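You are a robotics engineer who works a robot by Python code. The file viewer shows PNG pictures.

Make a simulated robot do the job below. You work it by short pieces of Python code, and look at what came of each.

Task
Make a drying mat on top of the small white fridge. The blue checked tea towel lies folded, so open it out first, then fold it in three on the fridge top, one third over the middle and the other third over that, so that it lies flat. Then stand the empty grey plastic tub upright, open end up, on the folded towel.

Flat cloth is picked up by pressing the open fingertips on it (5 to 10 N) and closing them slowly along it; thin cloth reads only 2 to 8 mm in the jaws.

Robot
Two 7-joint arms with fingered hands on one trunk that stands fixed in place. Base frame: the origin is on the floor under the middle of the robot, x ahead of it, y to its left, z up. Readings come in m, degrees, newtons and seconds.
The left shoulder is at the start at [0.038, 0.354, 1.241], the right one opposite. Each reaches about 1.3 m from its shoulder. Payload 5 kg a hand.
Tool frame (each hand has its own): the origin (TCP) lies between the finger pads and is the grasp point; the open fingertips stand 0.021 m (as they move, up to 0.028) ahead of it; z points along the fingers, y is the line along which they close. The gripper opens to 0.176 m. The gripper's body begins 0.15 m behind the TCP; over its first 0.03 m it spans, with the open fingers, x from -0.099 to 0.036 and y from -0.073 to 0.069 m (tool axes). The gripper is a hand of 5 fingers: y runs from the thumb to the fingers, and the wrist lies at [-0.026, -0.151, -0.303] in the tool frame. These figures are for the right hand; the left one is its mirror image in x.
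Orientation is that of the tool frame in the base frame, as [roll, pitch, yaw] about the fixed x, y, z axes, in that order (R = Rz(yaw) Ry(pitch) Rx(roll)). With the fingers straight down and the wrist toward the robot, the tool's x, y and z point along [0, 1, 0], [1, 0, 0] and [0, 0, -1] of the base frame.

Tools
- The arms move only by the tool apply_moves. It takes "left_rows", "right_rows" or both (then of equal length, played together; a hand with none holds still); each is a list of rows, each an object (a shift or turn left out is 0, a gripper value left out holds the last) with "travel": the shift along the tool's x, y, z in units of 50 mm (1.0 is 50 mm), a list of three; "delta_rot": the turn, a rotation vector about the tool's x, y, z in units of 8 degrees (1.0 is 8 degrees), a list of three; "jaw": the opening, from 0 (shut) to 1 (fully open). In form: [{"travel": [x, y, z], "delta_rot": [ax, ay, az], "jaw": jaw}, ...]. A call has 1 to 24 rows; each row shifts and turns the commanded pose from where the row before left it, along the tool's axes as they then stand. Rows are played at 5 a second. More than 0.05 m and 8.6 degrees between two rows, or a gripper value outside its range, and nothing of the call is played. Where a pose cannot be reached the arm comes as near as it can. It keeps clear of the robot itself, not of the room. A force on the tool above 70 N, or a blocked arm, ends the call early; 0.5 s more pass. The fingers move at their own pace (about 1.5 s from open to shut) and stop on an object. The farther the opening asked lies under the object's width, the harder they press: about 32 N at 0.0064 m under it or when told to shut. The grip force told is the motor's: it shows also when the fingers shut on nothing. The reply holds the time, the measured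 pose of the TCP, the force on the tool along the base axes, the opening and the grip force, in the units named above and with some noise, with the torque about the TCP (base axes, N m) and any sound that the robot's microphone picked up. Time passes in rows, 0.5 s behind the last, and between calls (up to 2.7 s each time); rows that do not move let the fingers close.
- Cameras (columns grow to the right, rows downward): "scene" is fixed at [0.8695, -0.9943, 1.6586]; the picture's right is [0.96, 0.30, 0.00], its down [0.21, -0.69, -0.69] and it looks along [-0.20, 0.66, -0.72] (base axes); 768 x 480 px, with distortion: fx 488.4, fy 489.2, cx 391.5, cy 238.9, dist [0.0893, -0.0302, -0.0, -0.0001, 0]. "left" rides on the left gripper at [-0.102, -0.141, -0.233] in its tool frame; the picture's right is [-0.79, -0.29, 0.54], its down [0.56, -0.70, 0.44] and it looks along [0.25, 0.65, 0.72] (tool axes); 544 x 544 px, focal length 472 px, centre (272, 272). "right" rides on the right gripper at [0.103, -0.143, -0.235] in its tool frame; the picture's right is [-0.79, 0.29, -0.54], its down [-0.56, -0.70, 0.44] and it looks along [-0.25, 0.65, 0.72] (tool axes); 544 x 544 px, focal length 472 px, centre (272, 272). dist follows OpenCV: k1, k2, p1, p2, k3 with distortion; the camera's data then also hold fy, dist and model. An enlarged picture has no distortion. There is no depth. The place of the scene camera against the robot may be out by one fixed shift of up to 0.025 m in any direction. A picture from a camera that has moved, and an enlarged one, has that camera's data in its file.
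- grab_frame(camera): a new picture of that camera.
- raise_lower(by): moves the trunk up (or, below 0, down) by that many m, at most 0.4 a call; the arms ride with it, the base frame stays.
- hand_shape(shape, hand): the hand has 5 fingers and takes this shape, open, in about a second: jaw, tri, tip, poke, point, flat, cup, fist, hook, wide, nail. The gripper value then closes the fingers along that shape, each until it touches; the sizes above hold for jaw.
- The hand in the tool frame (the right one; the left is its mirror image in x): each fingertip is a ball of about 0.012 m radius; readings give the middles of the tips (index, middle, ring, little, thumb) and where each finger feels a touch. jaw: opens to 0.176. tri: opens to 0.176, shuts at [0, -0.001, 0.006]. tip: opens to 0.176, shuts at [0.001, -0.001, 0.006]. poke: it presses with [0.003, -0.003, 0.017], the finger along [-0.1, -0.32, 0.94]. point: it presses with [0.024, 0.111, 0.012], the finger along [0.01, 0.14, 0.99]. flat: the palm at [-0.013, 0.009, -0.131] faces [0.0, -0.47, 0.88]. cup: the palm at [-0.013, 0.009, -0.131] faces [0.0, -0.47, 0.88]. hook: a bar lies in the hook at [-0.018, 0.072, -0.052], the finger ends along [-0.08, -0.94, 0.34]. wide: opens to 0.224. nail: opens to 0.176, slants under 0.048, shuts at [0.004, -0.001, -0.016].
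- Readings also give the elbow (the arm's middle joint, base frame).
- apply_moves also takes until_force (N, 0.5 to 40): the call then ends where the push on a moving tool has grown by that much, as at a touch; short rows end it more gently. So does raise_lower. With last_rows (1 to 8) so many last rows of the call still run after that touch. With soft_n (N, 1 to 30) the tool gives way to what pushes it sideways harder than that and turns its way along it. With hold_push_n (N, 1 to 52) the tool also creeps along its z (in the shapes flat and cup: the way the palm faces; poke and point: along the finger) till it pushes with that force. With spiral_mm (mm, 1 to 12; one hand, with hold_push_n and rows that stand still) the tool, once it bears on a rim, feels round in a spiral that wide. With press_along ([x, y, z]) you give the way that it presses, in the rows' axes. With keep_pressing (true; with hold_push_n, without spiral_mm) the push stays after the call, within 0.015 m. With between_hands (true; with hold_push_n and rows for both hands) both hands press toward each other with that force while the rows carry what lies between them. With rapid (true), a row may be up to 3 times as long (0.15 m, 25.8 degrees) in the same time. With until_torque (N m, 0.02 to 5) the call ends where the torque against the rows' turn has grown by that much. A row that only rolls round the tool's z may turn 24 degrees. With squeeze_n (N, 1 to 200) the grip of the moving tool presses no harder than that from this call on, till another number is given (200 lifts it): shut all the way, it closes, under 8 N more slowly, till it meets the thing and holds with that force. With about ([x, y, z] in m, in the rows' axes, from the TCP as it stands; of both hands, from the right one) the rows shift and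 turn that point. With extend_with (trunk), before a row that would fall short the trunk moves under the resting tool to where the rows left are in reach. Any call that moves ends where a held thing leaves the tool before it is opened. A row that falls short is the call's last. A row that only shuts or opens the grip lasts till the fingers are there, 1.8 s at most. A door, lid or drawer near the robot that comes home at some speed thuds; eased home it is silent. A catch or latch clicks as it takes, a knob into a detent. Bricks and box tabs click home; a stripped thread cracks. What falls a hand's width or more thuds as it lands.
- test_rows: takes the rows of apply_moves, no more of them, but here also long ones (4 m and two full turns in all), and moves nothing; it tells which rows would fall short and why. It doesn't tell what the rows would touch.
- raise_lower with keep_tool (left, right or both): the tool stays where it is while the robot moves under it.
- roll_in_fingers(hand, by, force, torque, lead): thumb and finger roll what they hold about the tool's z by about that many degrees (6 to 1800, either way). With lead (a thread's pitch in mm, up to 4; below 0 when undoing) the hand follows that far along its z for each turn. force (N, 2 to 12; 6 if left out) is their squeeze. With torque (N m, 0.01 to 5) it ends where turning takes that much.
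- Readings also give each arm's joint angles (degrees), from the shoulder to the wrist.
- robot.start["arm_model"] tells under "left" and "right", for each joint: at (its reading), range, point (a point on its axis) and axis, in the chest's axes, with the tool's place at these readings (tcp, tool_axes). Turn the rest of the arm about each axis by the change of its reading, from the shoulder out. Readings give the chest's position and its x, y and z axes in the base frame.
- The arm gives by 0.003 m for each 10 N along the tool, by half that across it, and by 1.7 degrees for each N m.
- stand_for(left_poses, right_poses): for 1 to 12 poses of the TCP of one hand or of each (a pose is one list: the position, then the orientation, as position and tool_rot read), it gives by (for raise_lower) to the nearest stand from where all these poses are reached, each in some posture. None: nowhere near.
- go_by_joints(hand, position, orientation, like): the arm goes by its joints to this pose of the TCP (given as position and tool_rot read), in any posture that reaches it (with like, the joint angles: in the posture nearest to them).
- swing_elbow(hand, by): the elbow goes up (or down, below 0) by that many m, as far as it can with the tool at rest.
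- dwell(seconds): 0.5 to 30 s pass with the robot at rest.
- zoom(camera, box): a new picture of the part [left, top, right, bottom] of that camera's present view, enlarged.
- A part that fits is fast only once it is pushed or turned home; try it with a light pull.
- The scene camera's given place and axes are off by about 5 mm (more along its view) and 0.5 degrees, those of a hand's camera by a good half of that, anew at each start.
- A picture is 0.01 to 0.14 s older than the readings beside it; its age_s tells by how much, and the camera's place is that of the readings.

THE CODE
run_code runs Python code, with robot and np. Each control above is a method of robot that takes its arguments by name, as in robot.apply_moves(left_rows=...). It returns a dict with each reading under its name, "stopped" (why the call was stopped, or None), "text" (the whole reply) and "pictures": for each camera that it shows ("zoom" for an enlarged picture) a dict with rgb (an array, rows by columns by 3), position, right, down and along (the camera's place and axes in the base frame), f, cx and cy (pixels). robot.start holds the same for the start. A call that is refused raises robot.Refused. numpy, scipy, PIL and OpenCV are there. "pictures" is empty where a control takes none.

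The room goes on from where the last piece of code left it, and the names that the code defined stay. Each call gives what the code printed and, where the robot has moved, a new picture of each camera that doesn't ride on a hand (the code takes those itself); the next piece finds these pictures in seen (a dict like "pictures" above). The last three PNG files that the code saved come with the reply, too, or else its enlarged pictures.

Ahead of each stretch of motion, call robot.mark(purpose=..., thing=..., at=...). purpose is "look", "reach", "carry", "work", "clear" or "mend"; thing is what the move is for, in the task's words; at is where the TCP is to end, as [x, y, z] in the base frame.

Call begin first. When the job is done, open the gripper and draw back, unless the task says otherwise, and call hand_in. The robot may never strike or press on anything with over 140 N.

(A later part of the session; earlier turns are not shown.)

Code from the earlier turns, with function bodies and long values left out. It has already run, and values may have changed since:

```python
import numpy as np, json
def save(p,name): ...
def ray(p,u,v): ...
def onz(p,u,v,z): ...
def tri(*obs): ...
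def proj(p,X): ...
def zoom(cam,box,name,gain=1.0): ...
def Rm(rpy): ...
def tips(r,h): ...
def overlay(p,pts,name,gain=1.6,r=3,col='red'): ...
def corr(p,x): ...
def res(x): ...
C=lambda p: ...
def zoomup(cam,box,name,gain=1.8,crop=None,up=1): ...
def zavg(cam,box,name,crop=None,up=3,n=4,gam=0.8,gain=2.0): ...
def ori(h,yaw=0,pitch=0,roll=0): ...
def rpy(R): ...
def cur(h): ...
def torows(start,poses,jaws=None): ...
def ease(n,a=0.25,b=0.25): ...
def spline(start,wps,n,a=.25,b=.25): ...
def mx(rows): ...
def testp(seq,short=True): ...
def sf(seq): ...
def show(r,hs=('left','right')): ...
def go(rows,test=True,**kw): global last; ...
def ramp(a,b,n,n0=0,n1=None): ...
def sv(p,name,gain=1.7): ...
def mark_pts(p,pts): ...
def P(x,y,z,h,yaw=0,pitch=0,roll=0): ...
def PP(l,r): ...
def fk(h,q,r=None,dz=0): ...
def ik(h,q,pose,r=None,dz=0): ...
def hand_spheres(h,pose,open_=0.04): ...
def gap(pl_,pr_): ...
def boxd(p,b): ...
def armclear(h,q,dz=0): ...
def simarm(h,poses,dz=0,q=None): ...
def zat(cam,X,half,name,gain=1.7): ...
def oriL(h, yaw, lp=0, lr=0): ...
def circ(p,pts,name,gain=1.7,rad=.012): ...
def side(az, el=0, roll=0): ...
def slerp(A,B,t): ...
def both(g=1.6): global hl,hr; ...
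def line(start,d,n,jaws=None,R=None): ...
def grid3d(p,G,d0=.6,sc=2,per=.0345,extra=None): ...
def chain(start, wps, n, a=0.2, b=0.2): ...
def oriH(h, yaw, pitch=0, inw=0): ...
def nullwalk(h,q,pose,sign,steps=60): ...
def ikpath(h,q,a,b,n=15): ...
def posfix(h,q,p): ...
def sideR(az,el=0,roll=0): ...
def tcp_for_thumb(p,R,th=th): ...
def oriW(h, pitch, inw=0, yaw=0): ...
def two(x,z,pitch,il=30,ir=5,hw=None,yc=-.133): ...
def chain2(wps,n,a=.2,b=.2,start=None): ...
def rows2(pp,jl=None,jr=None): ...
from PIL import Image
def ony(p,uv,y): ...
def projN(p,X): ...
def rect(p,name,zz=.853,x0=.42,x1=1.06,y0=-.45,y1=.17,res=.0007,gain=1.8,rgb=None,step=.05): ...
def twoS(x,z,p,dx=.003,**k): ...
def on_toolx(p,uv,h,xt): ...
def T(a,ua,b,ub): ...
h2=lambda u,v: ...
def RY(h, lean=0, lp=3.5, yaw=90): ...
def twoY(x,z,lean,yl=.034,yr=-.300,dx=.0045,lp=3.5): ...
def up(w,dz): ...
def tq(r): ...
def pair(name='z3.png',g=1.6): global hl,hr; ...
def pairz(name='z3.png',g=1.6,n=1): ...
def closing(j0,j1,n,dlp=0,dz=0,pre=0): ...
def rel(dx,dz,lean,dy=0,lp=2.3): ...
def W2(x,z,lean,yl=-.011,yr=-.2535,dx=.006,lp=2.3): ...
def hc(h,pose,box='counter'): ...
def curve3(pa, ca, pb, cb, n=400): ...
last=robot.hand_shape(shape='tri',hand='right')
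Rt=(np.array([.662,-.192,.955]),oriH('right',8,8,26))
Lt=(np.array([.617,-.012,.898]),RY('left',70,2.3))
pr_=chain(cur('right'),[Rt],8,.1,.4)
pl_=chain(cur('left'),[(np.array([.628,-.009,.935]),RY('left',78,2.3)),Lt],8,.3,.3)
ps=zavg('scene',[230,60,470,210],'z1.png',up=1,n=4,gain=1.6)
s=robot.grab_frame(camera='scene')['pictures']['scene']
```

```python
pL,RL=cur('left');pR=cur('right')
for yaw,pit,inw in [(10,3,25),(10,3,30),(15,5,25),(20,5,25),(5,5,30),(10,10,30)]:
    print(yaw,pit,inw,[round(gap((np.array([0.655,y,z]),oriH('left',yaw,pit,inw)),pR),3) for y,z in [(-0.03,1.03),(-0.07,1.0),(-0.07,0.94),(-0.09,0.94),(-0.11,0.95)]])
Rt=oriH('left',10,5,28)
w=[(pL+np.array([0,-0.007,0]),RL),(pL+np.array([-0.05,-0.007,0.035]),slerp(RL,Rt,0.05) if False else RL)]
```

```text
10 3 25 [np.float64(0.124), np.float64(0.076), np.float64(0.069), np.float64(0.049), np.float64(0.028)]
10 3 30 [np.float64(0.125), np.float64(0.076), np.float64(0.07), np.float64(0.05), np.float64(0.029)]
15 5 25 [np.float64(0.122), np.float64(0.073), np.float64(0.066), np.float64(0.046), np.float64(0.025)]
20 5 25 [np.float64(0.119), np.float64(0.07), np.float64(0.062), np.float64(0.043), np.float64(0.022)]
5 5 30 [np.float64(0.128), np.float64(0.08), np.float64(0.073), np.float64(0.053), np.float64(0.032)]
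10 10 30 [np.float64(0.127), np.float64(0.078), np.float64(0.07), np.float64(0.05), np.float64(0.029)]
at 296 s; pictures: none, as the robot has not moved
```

```python
pL,RL=cur('left')
Rt=oriH('left',10,5,28)
p1=pL+np.array([0,-0.006,0])
poses=[(p1,RL),(p1,RL),(p1,RL)]
poses+=chain((p1,RL),[(p1+np.array([-0.045,0,0.03]),slerp(RL,Rt,0.03)),(np.array([0.585,-0.02,1.0]),slerp(RL,Rt,0.45)),(np.array([0.635,-0.035,1.045]),Rt)],20)
jaws=[0.0,0.15,0.25]+[0.25]*20
rows=torows(cur('left'),poses,jaws)
print(mx(rows),min(gap(p,cur('right')) for p in poses))
q=simarm('left',poses)
print(robot.test_rows(left_rows=rows)['text'][:600])
```

```text
(np.float64(0.49), np.float64(0.97)) 0.09118914969693394
left q [  7. -22. -12. 120.   4. -88.   7.] err 0.0 elbow [0.1124 0.161  1.0249] {'tub': 0.438, 'counter': 0.361, 'wall': 0.324, 'carton': 0.689}
every row is in reach
left fingertips at the last pose, as now bent (base frame): [[0.654, -0.051, 1.042], [0.65, -0.022, 1.029], [0.655, 0.006, 1.02], [0.663, 0.038, 1.027], [0.632, -0.035, 1.04]]
at 296 s; pictures: scene
```

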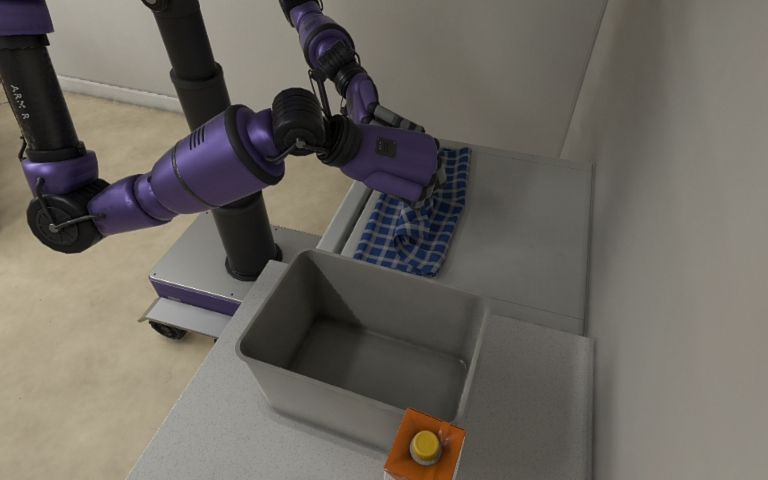

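```python
robot.mark(purpose='mend',thing='blue checked tea towel',at=[0.635,-0.035,1.045])
r=go({'left':rows});show(r)
pair()
pr=zavg('right',[0,220,300,520],'z1.png',up=2,n=3,gain=1.7)
```

```text
t 302.2 stopped None
left [0.6374, -0.0355, 1.0419] [174.8, 27.6, 77.6] F [0.1, 0.1, -0.4] w 0.0439 gf 0.0 elb [0.2252, 0.437, 1.0274]
right [0.6603, -0.1935, 0.9553] [171.1, -25.4, 102.2] F [-0.2, -0.7, -0.5] w 0.0 gf 15.3 elb [0.0868, -0.5267, 1.0114]
at 302 s; pictures: scene, z3.png, z1.png
```

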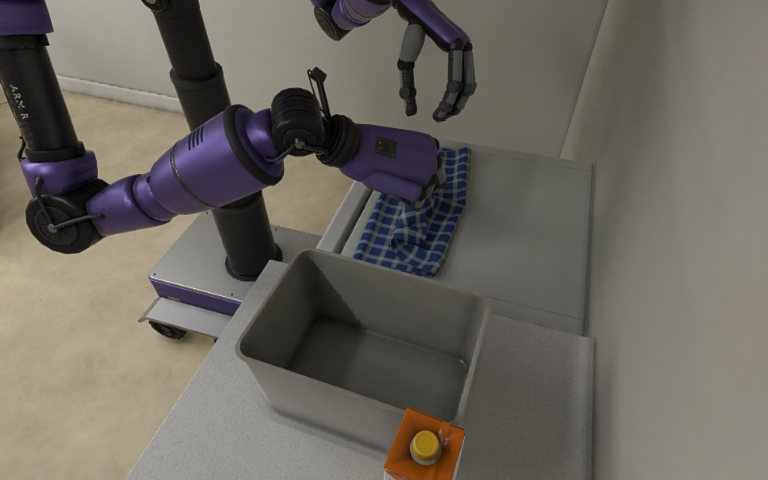

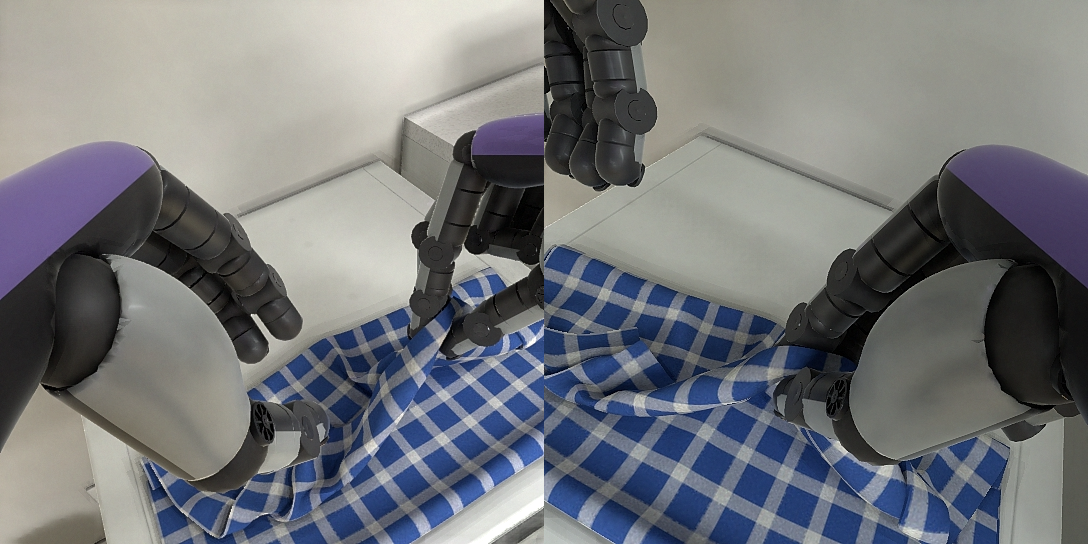

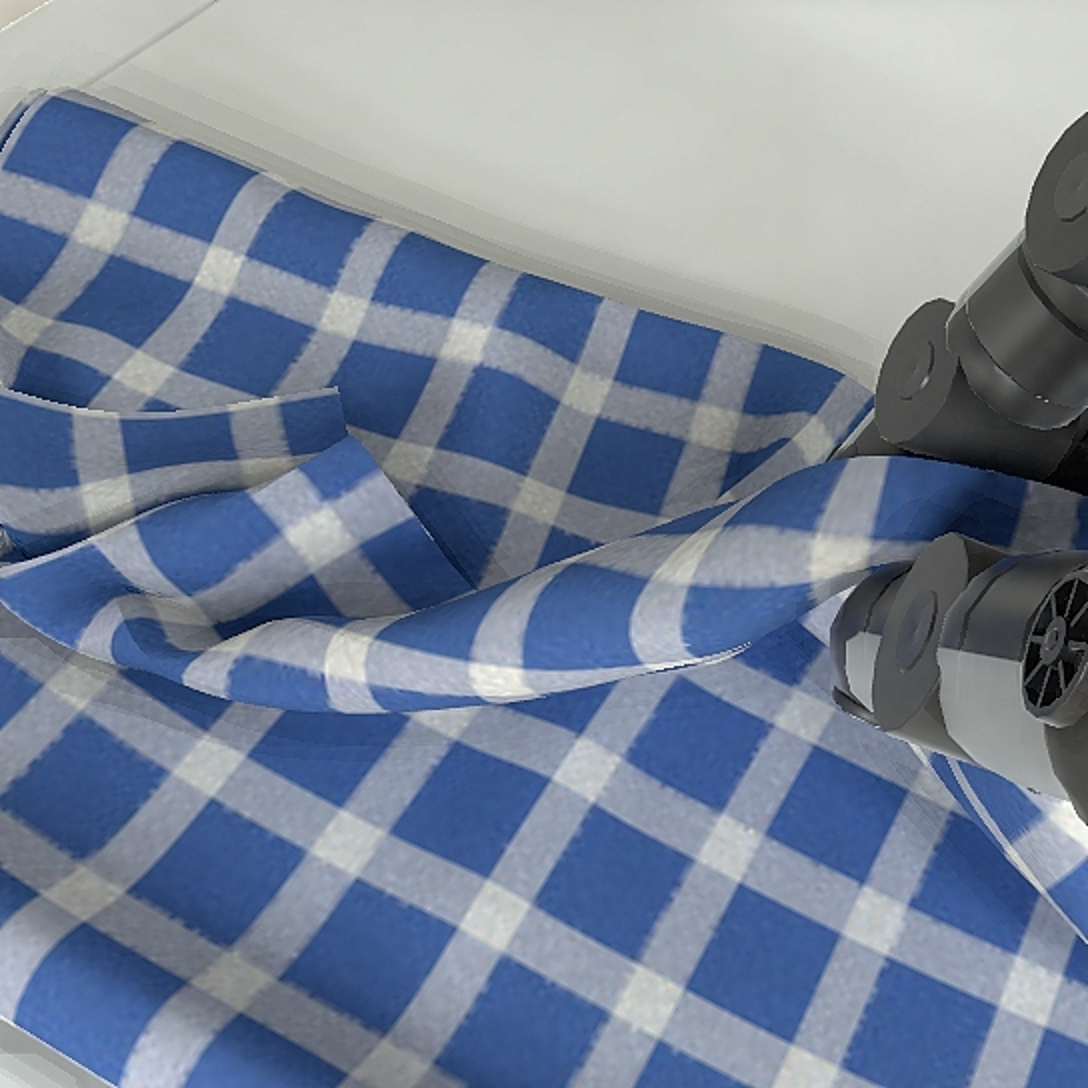

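```python
pl=zavg('left',[294,250,544,500],'z1.png',up=2,n=4,gain=1.8)
pl2=zavg('left',[130,314,360,544],'z2.png',up=2,n=4,gain=1.8)
pr2=zavg('right',[0,290,160,450],'z3.png',up=2,n=4,gain=1.8)
```

```text
at 302 s; pictures: z1.png, z2.png, z3.png
```

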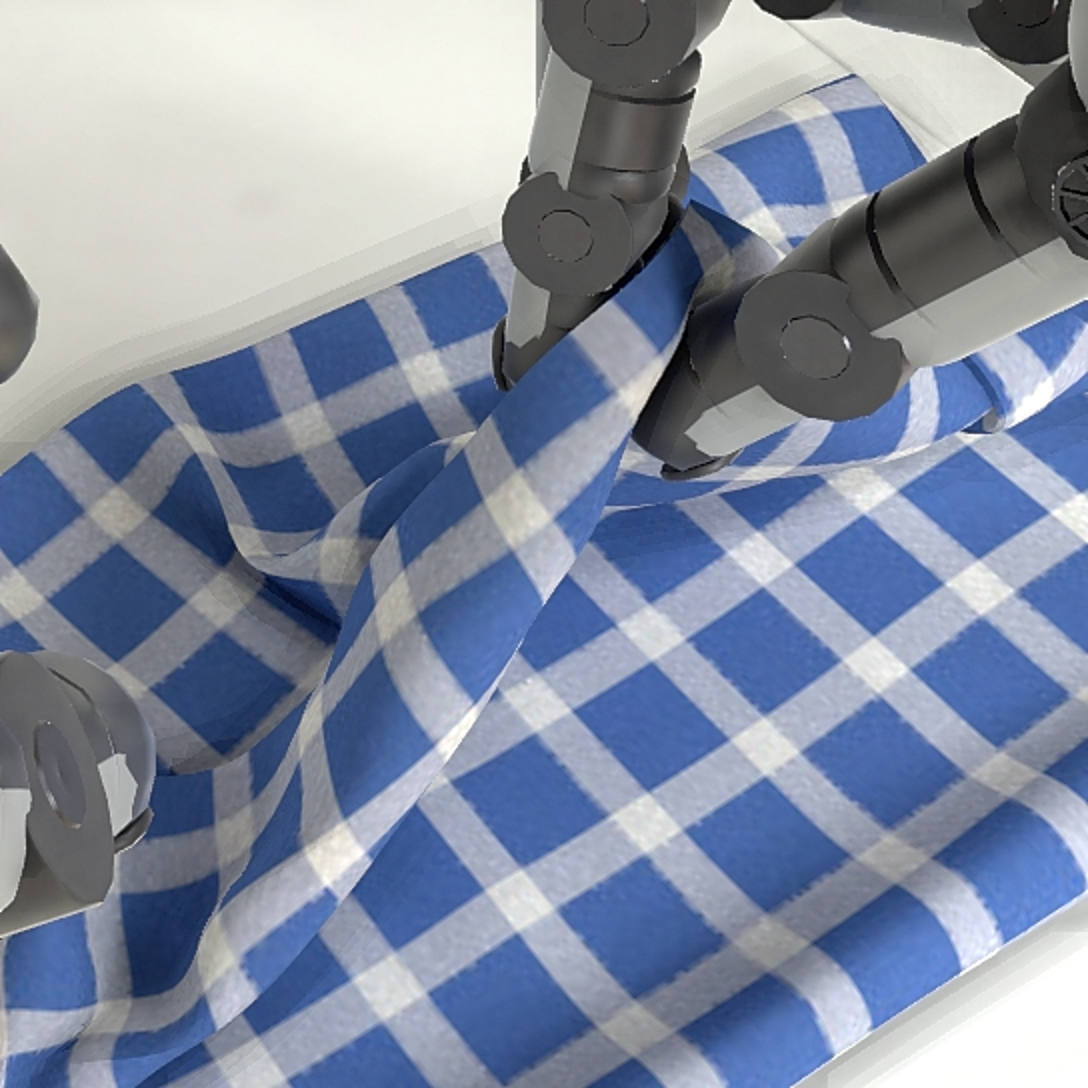

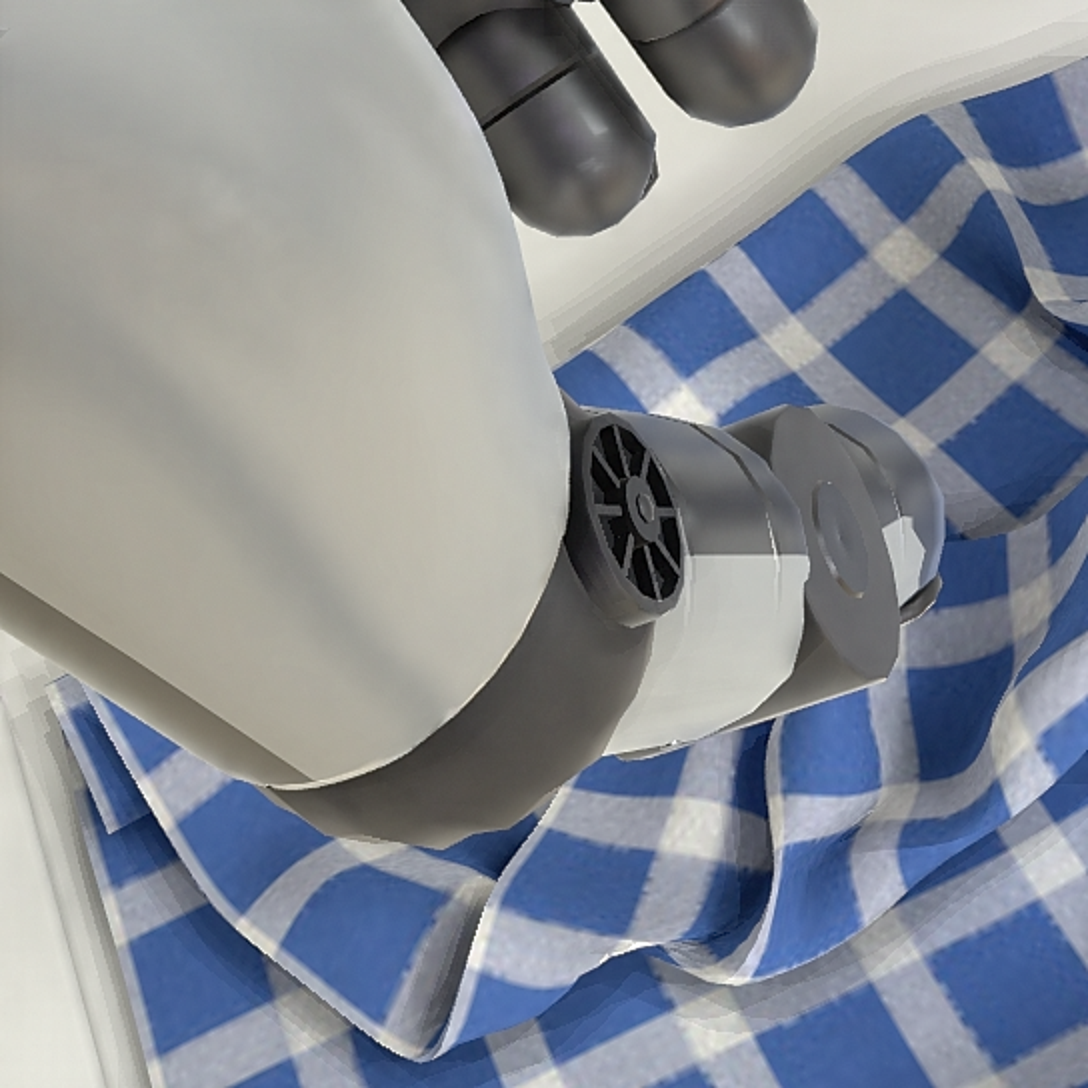

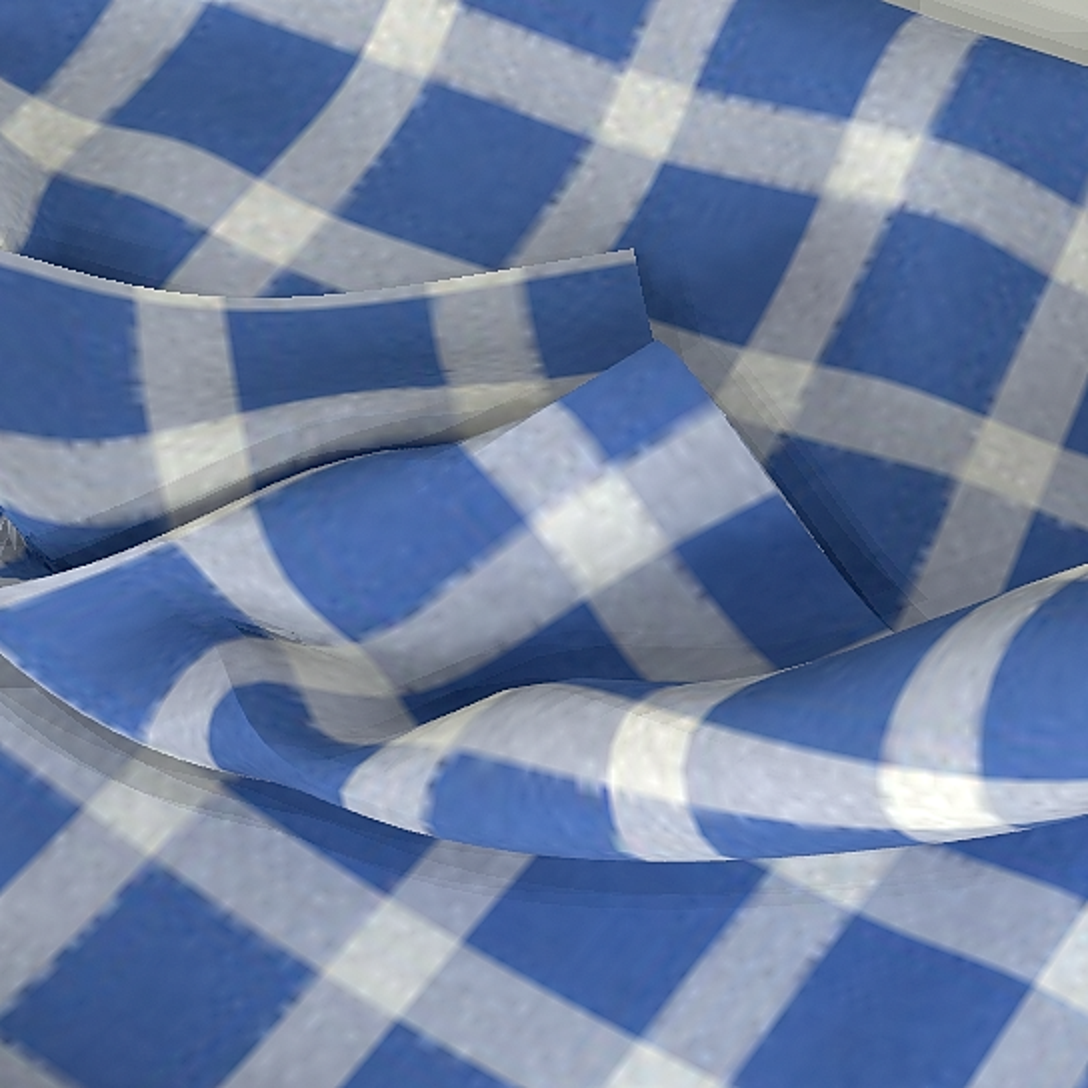

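```python
h=lambda u,v:(u/2,v/2)
print('row1 crossings')
for a,b in [((635,385),(838,548)),((510,500),(685,552)),((388,603),(540,572))]:
    print(T(pl,h(*a),pr,h(*b)))
print('row2 crossings')
for a,b in [((460,735),(680,665)),((335,862),(500,680)),((225,975),(345,665))]:
    print(T(pl,h(*a),pr,h(*b)))
print('edge')
eR=[h(*p) for p in [(1000,470),(940,459),(880,457),(835,460),(790,475),(745,497),(700,512),(640,533),(570,560),(520,575),(470,590),(410,515),(348,435),(338,388)]]
curve3(pl,[h(*p) for p in [(660,250),(610,300),(570,335),(520,385),(490,418),(465,450),(430,485),(398,520),(370,565),(345,620),(325,675),(290,720),(220,765)]],pr,eR)
print('corner on z .865',onz(pr,338/2,388/2,.87) if True else 0)
print(tips(last,'right'))
```

```text
row1 crossings
(array([ 0.6484, -0.1771,  0.962 ]), np.float64(0.003))
(array([ 0.648 , -0.1508,  0.9434]), np.float64(0.0051))
(array([ 0.6469, -0.125 ,  0.9246]), np.float64(0.0118))
row2 crossings
(array([ 0.6528, -0.1427,  0.8772]), np.float64(0.0187))
(array([ 0.6459, -0.1081,  0.8584]), np.float64(0.0108))
(array([ 0.638 , -0.0762,  0.8514]), np.float64(0.0075))
edge
(330.0, 125.0) [ 0.6658 -0.1953  0.9739] 0.0001 [500. 235.]
(305.0, 150.0) [ 0.6631 -0.1818  0.9706] 0.0 [458. 229.]
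(285.0, 167.5) [ 0.6638 -0.1739  0.9647] 0.0 [435. 229.]
(260.0, 192.5) [ 0.6652 -0.1643  0.9545] 0.0001 [409. 233.]
(245.0, 209.0) [ 0.6662 -0.1588  0.9466] 0.0001 [394. 238.]
(232.5, 225.0) [ 0.6668 -0.1539  0.9389] 0.0001 [380. 245.]
(215.0, 242.5) [ 0.669  -0.1478  0.9287] 0.0001 [366. 251.]
(199.0, 260.0) [ 0.6704 -0.1415  0.9195] 0.0001 [352. 255.]
(185.0, 282.5) [ 0.6688 -0.1338  0.9112] 0.0001 [331. 263.]
(172.5, 310.0) [ 0.6646 -0.125   0.9035] 0.0 [305. 272.]
(162.5, 337.5) [ 0.6593 -0.1166  0.8972] 0.0 [279. 282.]
(145.0, 360.0) [ 0.6357 -0.0924  0.9393] 0.0 [183. 229.]
(110.0, 382.5) [ 0.6527 -0.0873  0.8986] 0.0 [207. 259.]
corner on z .865 [ 0.6897 -0.0369  0.87  ]
[[ 0.6646 -0.1737  0.9568]
 [ 0.6685 -0.2031  0.9437]
 [ 0.6532 -0.2849  1.0378]
 [ 0.6567 -0.3066  1.036 ]
 [ 0.6464 -0.1916  0.9483]]
at 302 s; pictures: none, as the robot has not moved
```

```python
last=robot.hand_shape(shape='tri',hand='left');show(last)
pair()
pl=zavg('left',[150,290,400,540],'z1.png',up=2,n=4,gain=1.8)
pr=zavg('right',[0,250,230,480],'z2.png',up=2,n=4,gain=1.8)
```

```text
t 303.2 stopped None
left [0.6377, -0.0348, 1.0423] [174.6, 27.5, 77.6] F [0.5, 0.4, -0.1] w 0.1701 gf 0.1 elb [0.2252, 0.437, 1.0274]
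right [0.6604, -0.1934, 0.9552] [171.1, -25.4, 102.2] F [-0.2, -0.2, -0.1] w 0.0 gf 15.0 elb [0.0868, -0.5267, 1.0114]
at 303 s; pictures: scene, z3.png, z1.png, z2.png
```

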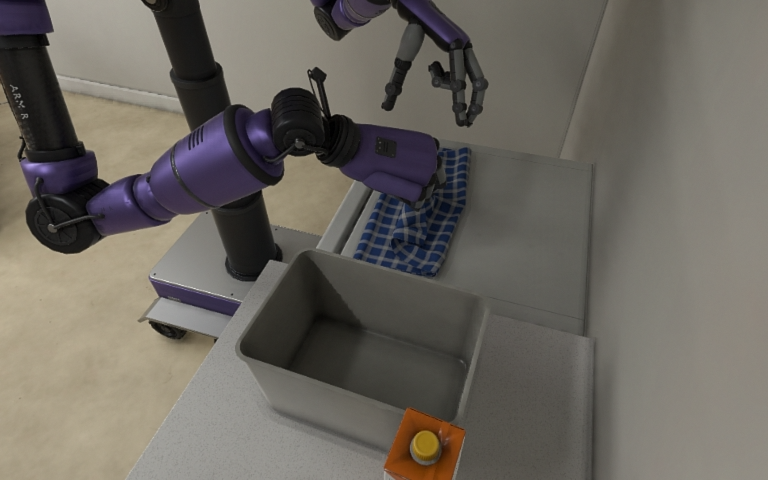

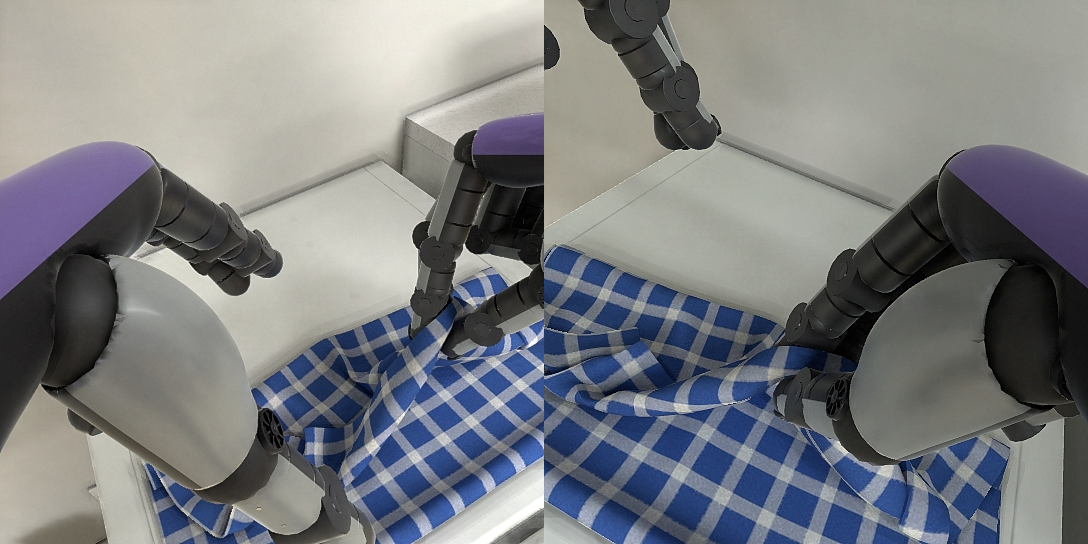

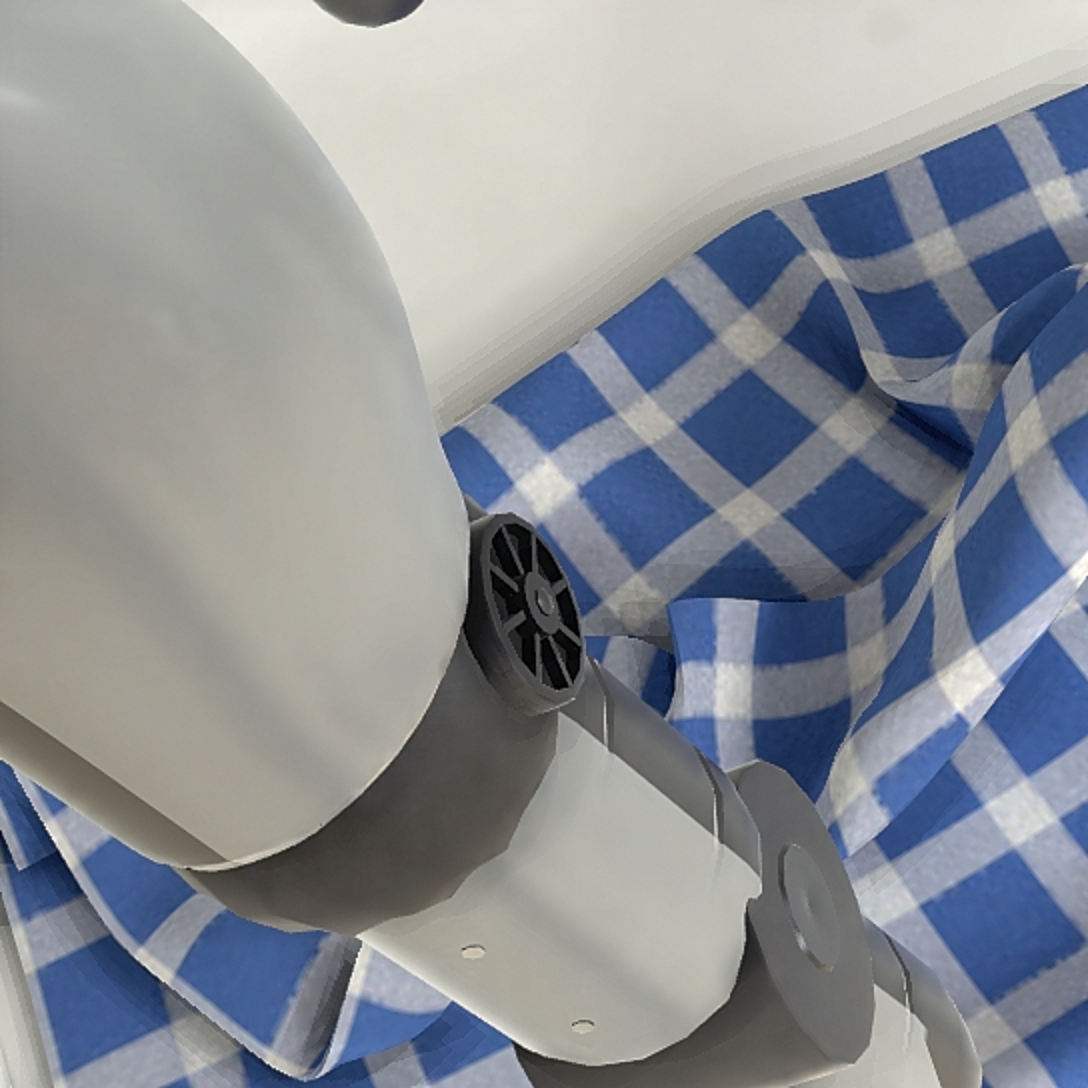

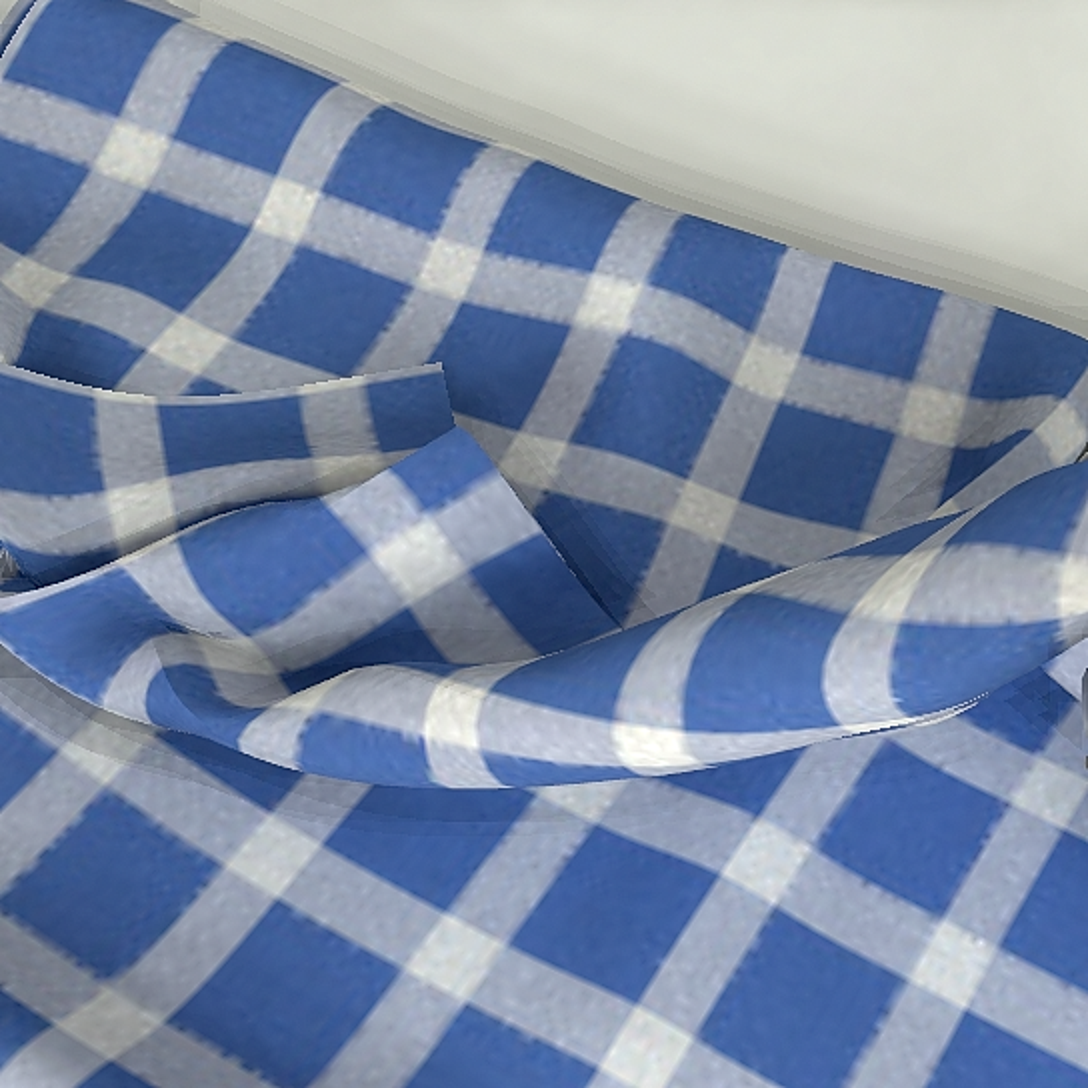

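```python
print('ridge end',T(pl,h(668,604),pr,h(456,427)))
print('cross',T(pl,h(732,680),pr,h(418,557)))
print('edge stripe',T(pl,h(735,600),pr,h(495,470)))
# reference points on flat parts
for a,b in [((543,487),(607,302)),((652,422),(768,372)),((748,342),(932,418)),((748,515),(700,512)),((1020,812),(450,955))]:
    print('ref',T(pl,h(*a),pr,h(*b)))
for z in (.86,.87,.88,.89): print(z,'corner',onz(pr,*h(441,364),z),'side edge',onz(pr,*h(200,400),z),onz(pr,*h(0,365),z))
```

```text
ridge end (array([ 0.6733, -0.0553,  0.8831]), np.float64(0.0021))
cross (array([ 0.6571, -0.0606,  0.871 ]), np.float64(0.0036))
edge stripe (array([ 0.667 , -0.0674,  0.8855]), np.float64(0.0002))
ref (array([ 0.723 , -0.0476,  0.8629]), np.float64(0.0011))
ref (array([ 0.7295, -0.0789,  0.8558]), np.float64(0.0005))
ref (array([ 0.7379, -0.1101,  0.854 ]), np.float64(0.0006))
ref (array([ 0.6973, -0.0864,  0.8544]), np.float64(0.0014))
ref (array([ 0.6129, -0.101 ,  0.851 ]), np.float64(0.0032))
0.86 corner [ 0.6961 -0.031   0.86  ] side edge [ 0.6679 -0.0028  0.86  ] [0.6563 0.0297 0.86  ]
0.87 corner [ 0.6897 -0.0369  0.87  ] side edge [ 0.6624 -0.0096  0.87  ] [0.6511 0.0219 0.87  ]
0.88 corner [ 0.6834 -0.0429  0.88  ] side edge [ 0.6569 -0.0164  0.88  ] [0.646  0.0141 0.88  ]
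0.89 corner [ 0.677  -0.0489  0.89  ] side edge [ 0.6514 -0.0232  0.89  ] [0.6409 0.0063 0.89  ]
at 303 s; pictures: none, as the robot has not moved
```

```python
pl3=zavg('left',[275,385,375,485],'z1.png',up=2,n=5,gain=2.0)
pr3=zavg('right',[60,310,170,420],'z2.png',up=2,n=5,gain=2.0)
```

```text
at 303 s; pictures: z1.png, z2.png
```

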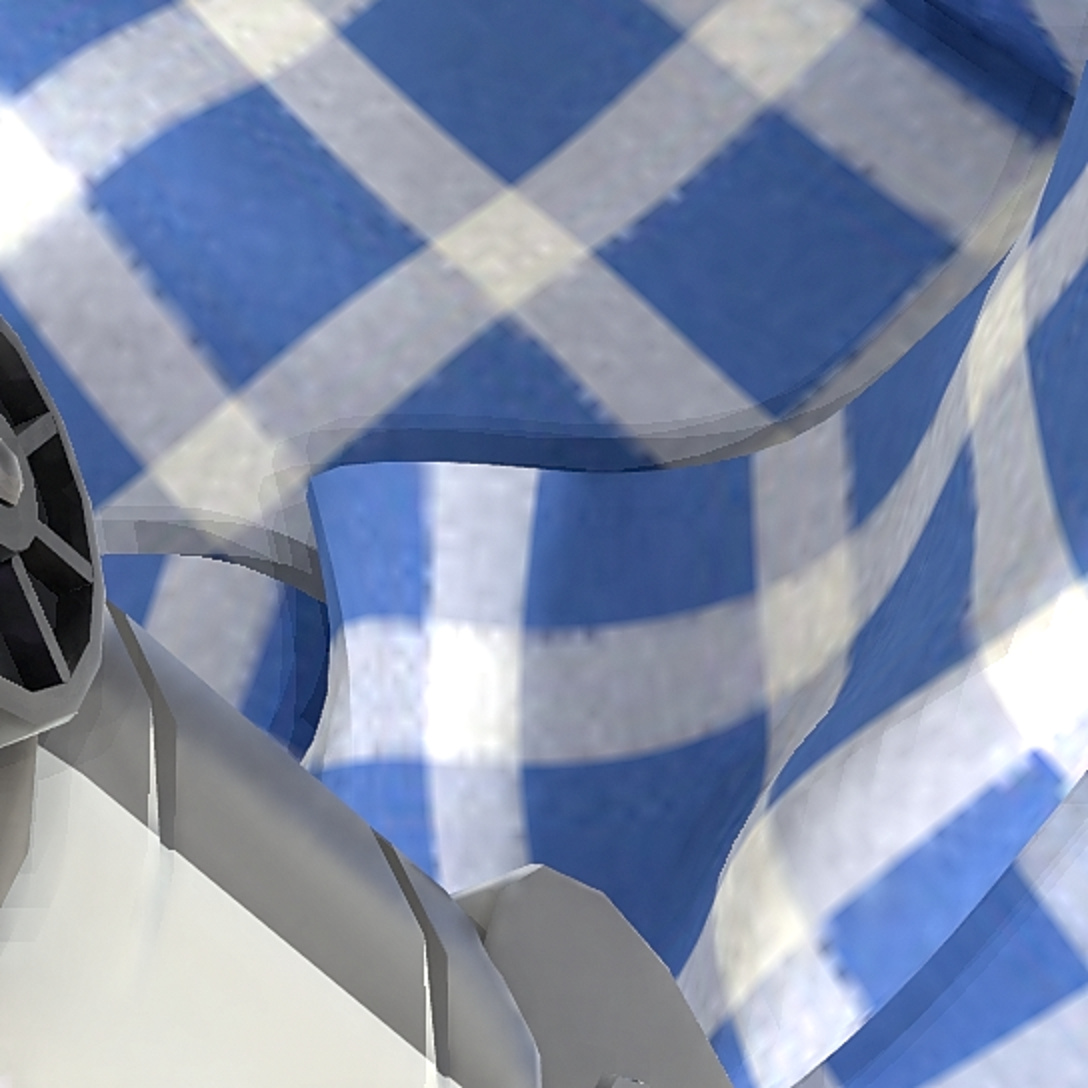

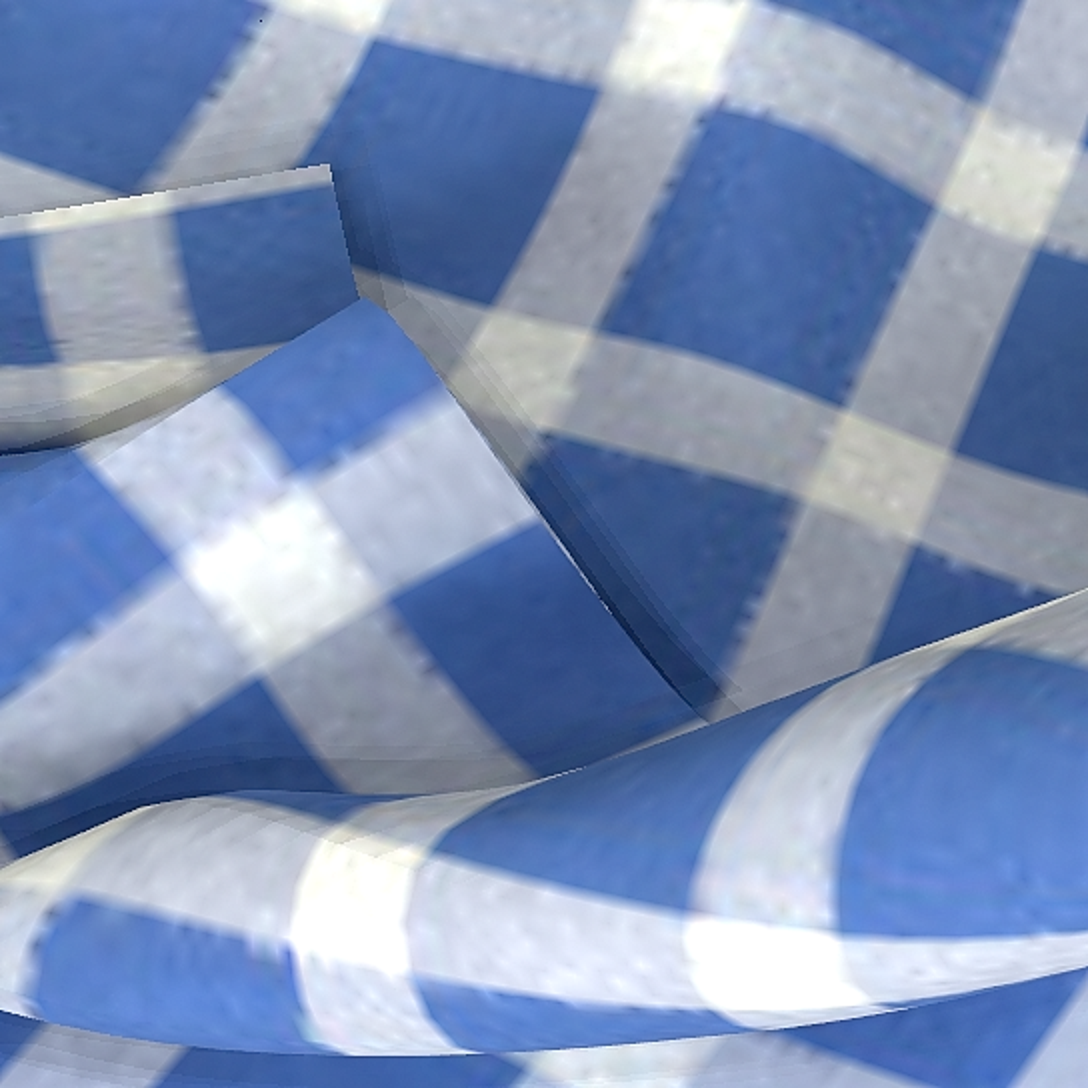

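```python
for nm,a,b in [('ridge end',(312,478),(372,300)),('stripe2 in',(420,464),(453,397)),('stripe2 out',(540,469),(540,517)),('stripe3 in',(752,456),(712,720)),
               ('cross UL',(432,620),(297,480)),('cross UR',(523,630),(392,597)),('cross LL',(426,762),(183,563)),('cross LR',(524,768),(262,677))]:
    print(nm,T(pl3,h(*a),pr3,h(*b)))
print('flat refs')
for a,b in [((510,190),(950,455)),((595,252),(917,540)),((510,318),(815,495)),((428,243),(848,408)),((230,400),(590,335))]:
    print(T(pl3,h(*a),pr3,h(*b)))
```

```text
ridge end (array([ 0.6739, -0.0556,  0.8822]), np.float64(0.0014))
stripe2 in (array([ 0.6721, -0.0646,  0.8782]), np.float64(0.0019))
stripe2 out (array([ 0.6697, -0.0744,  0.872 ]), np.float64(0.0016))
stripe3 in (array([ 0.6663, -0.0929,  0.8621]), np.float64(0.0014))
cross UL (array([ 0.6605, -0.059 ,  0.8765]), np.float64(0.0019))
cross UR (array([ 0.6607, -0.067 ,  0.8665]), np.float64(0.0015))
cross LL (array([ 0.6532, -0.0537,  0.8703]), np.float64(0.0017))
cross LR (array([ 0.6518, -0.0617,  0.8628]), np.float64(0.0018))
flat refs
(array([ 0.7037, -0.0901,  0.8528]), np.float64(0.0013))
(array([ 0.6939, -0.0933,  0.854 ]), np.float64(0.0011))
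(array([ 0.6928, -0.0835,  0.854 ]), np.float64(0.0))
(array([ 0.7022, -0.0806,  0.8543]), np.float64(0.0011))
(array([ 0.6976, -0.0575,  0.8541]), np.float64(0.0016))
at 303 s; pictures: none, as the robot has not moved
```

```python
tgt=(np.array([0.603,-0.197,0.937]),oriH('right',8,32,26))
poses=chain(cur('right'),[(np.array([0.63,-0.196,0.953]),oriH('right',8,20,26)),tgt],11)
rr=torows(cur('right'),poses)
rl=[{'jaw':j} for j in ramp(1.0,0.4,11,0,7)]
print(mx(rr),min(gap(cur('left'),p) for p in poses),hc('right',tgt),hc('right',tgt,'tub'))
robot.mark(purpose='mend',thing='blue checked tea towel',at=[0.603,-0.197,0.937])
r=go({'left':rl,'right':rr});show(r)
pair()
pl=zavg('left',[244,244,544,544],'z1.png',up=2,n=4,gain=1.8)
pr=zavg('right',[0,200,320,520],'z2.png',up=2,n=4,gain=1.8)
```

```text
(np.float64(0.15), np.float64(0.34)) 0.12703512465826375 (4, np.float64(0.115), array([ 0.43 , -0.347,  1.047])) (5, np.float64(0.162), array([ 0.502, -0.314,  1.029]))
t 305.7 stopped None
left [0.6374, -0.0336, 1.0408] [174.8, 27.6, 77.6] F [0.3, 1.1, 0.5] w 0.0705 gf 0.1 elb [0.2211, 0.4355, 1.0247]
right [0.604, -0.1967, 0.9375] [145.4, -22.0, 112.3] F [0.7, 0.5, -0.4] w 0.0 gf 15.1 elb [-0.0803, -0.5487, 1.0299]
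at 306 s; pictures: scene, z3.png, z1.png, z2.png
```

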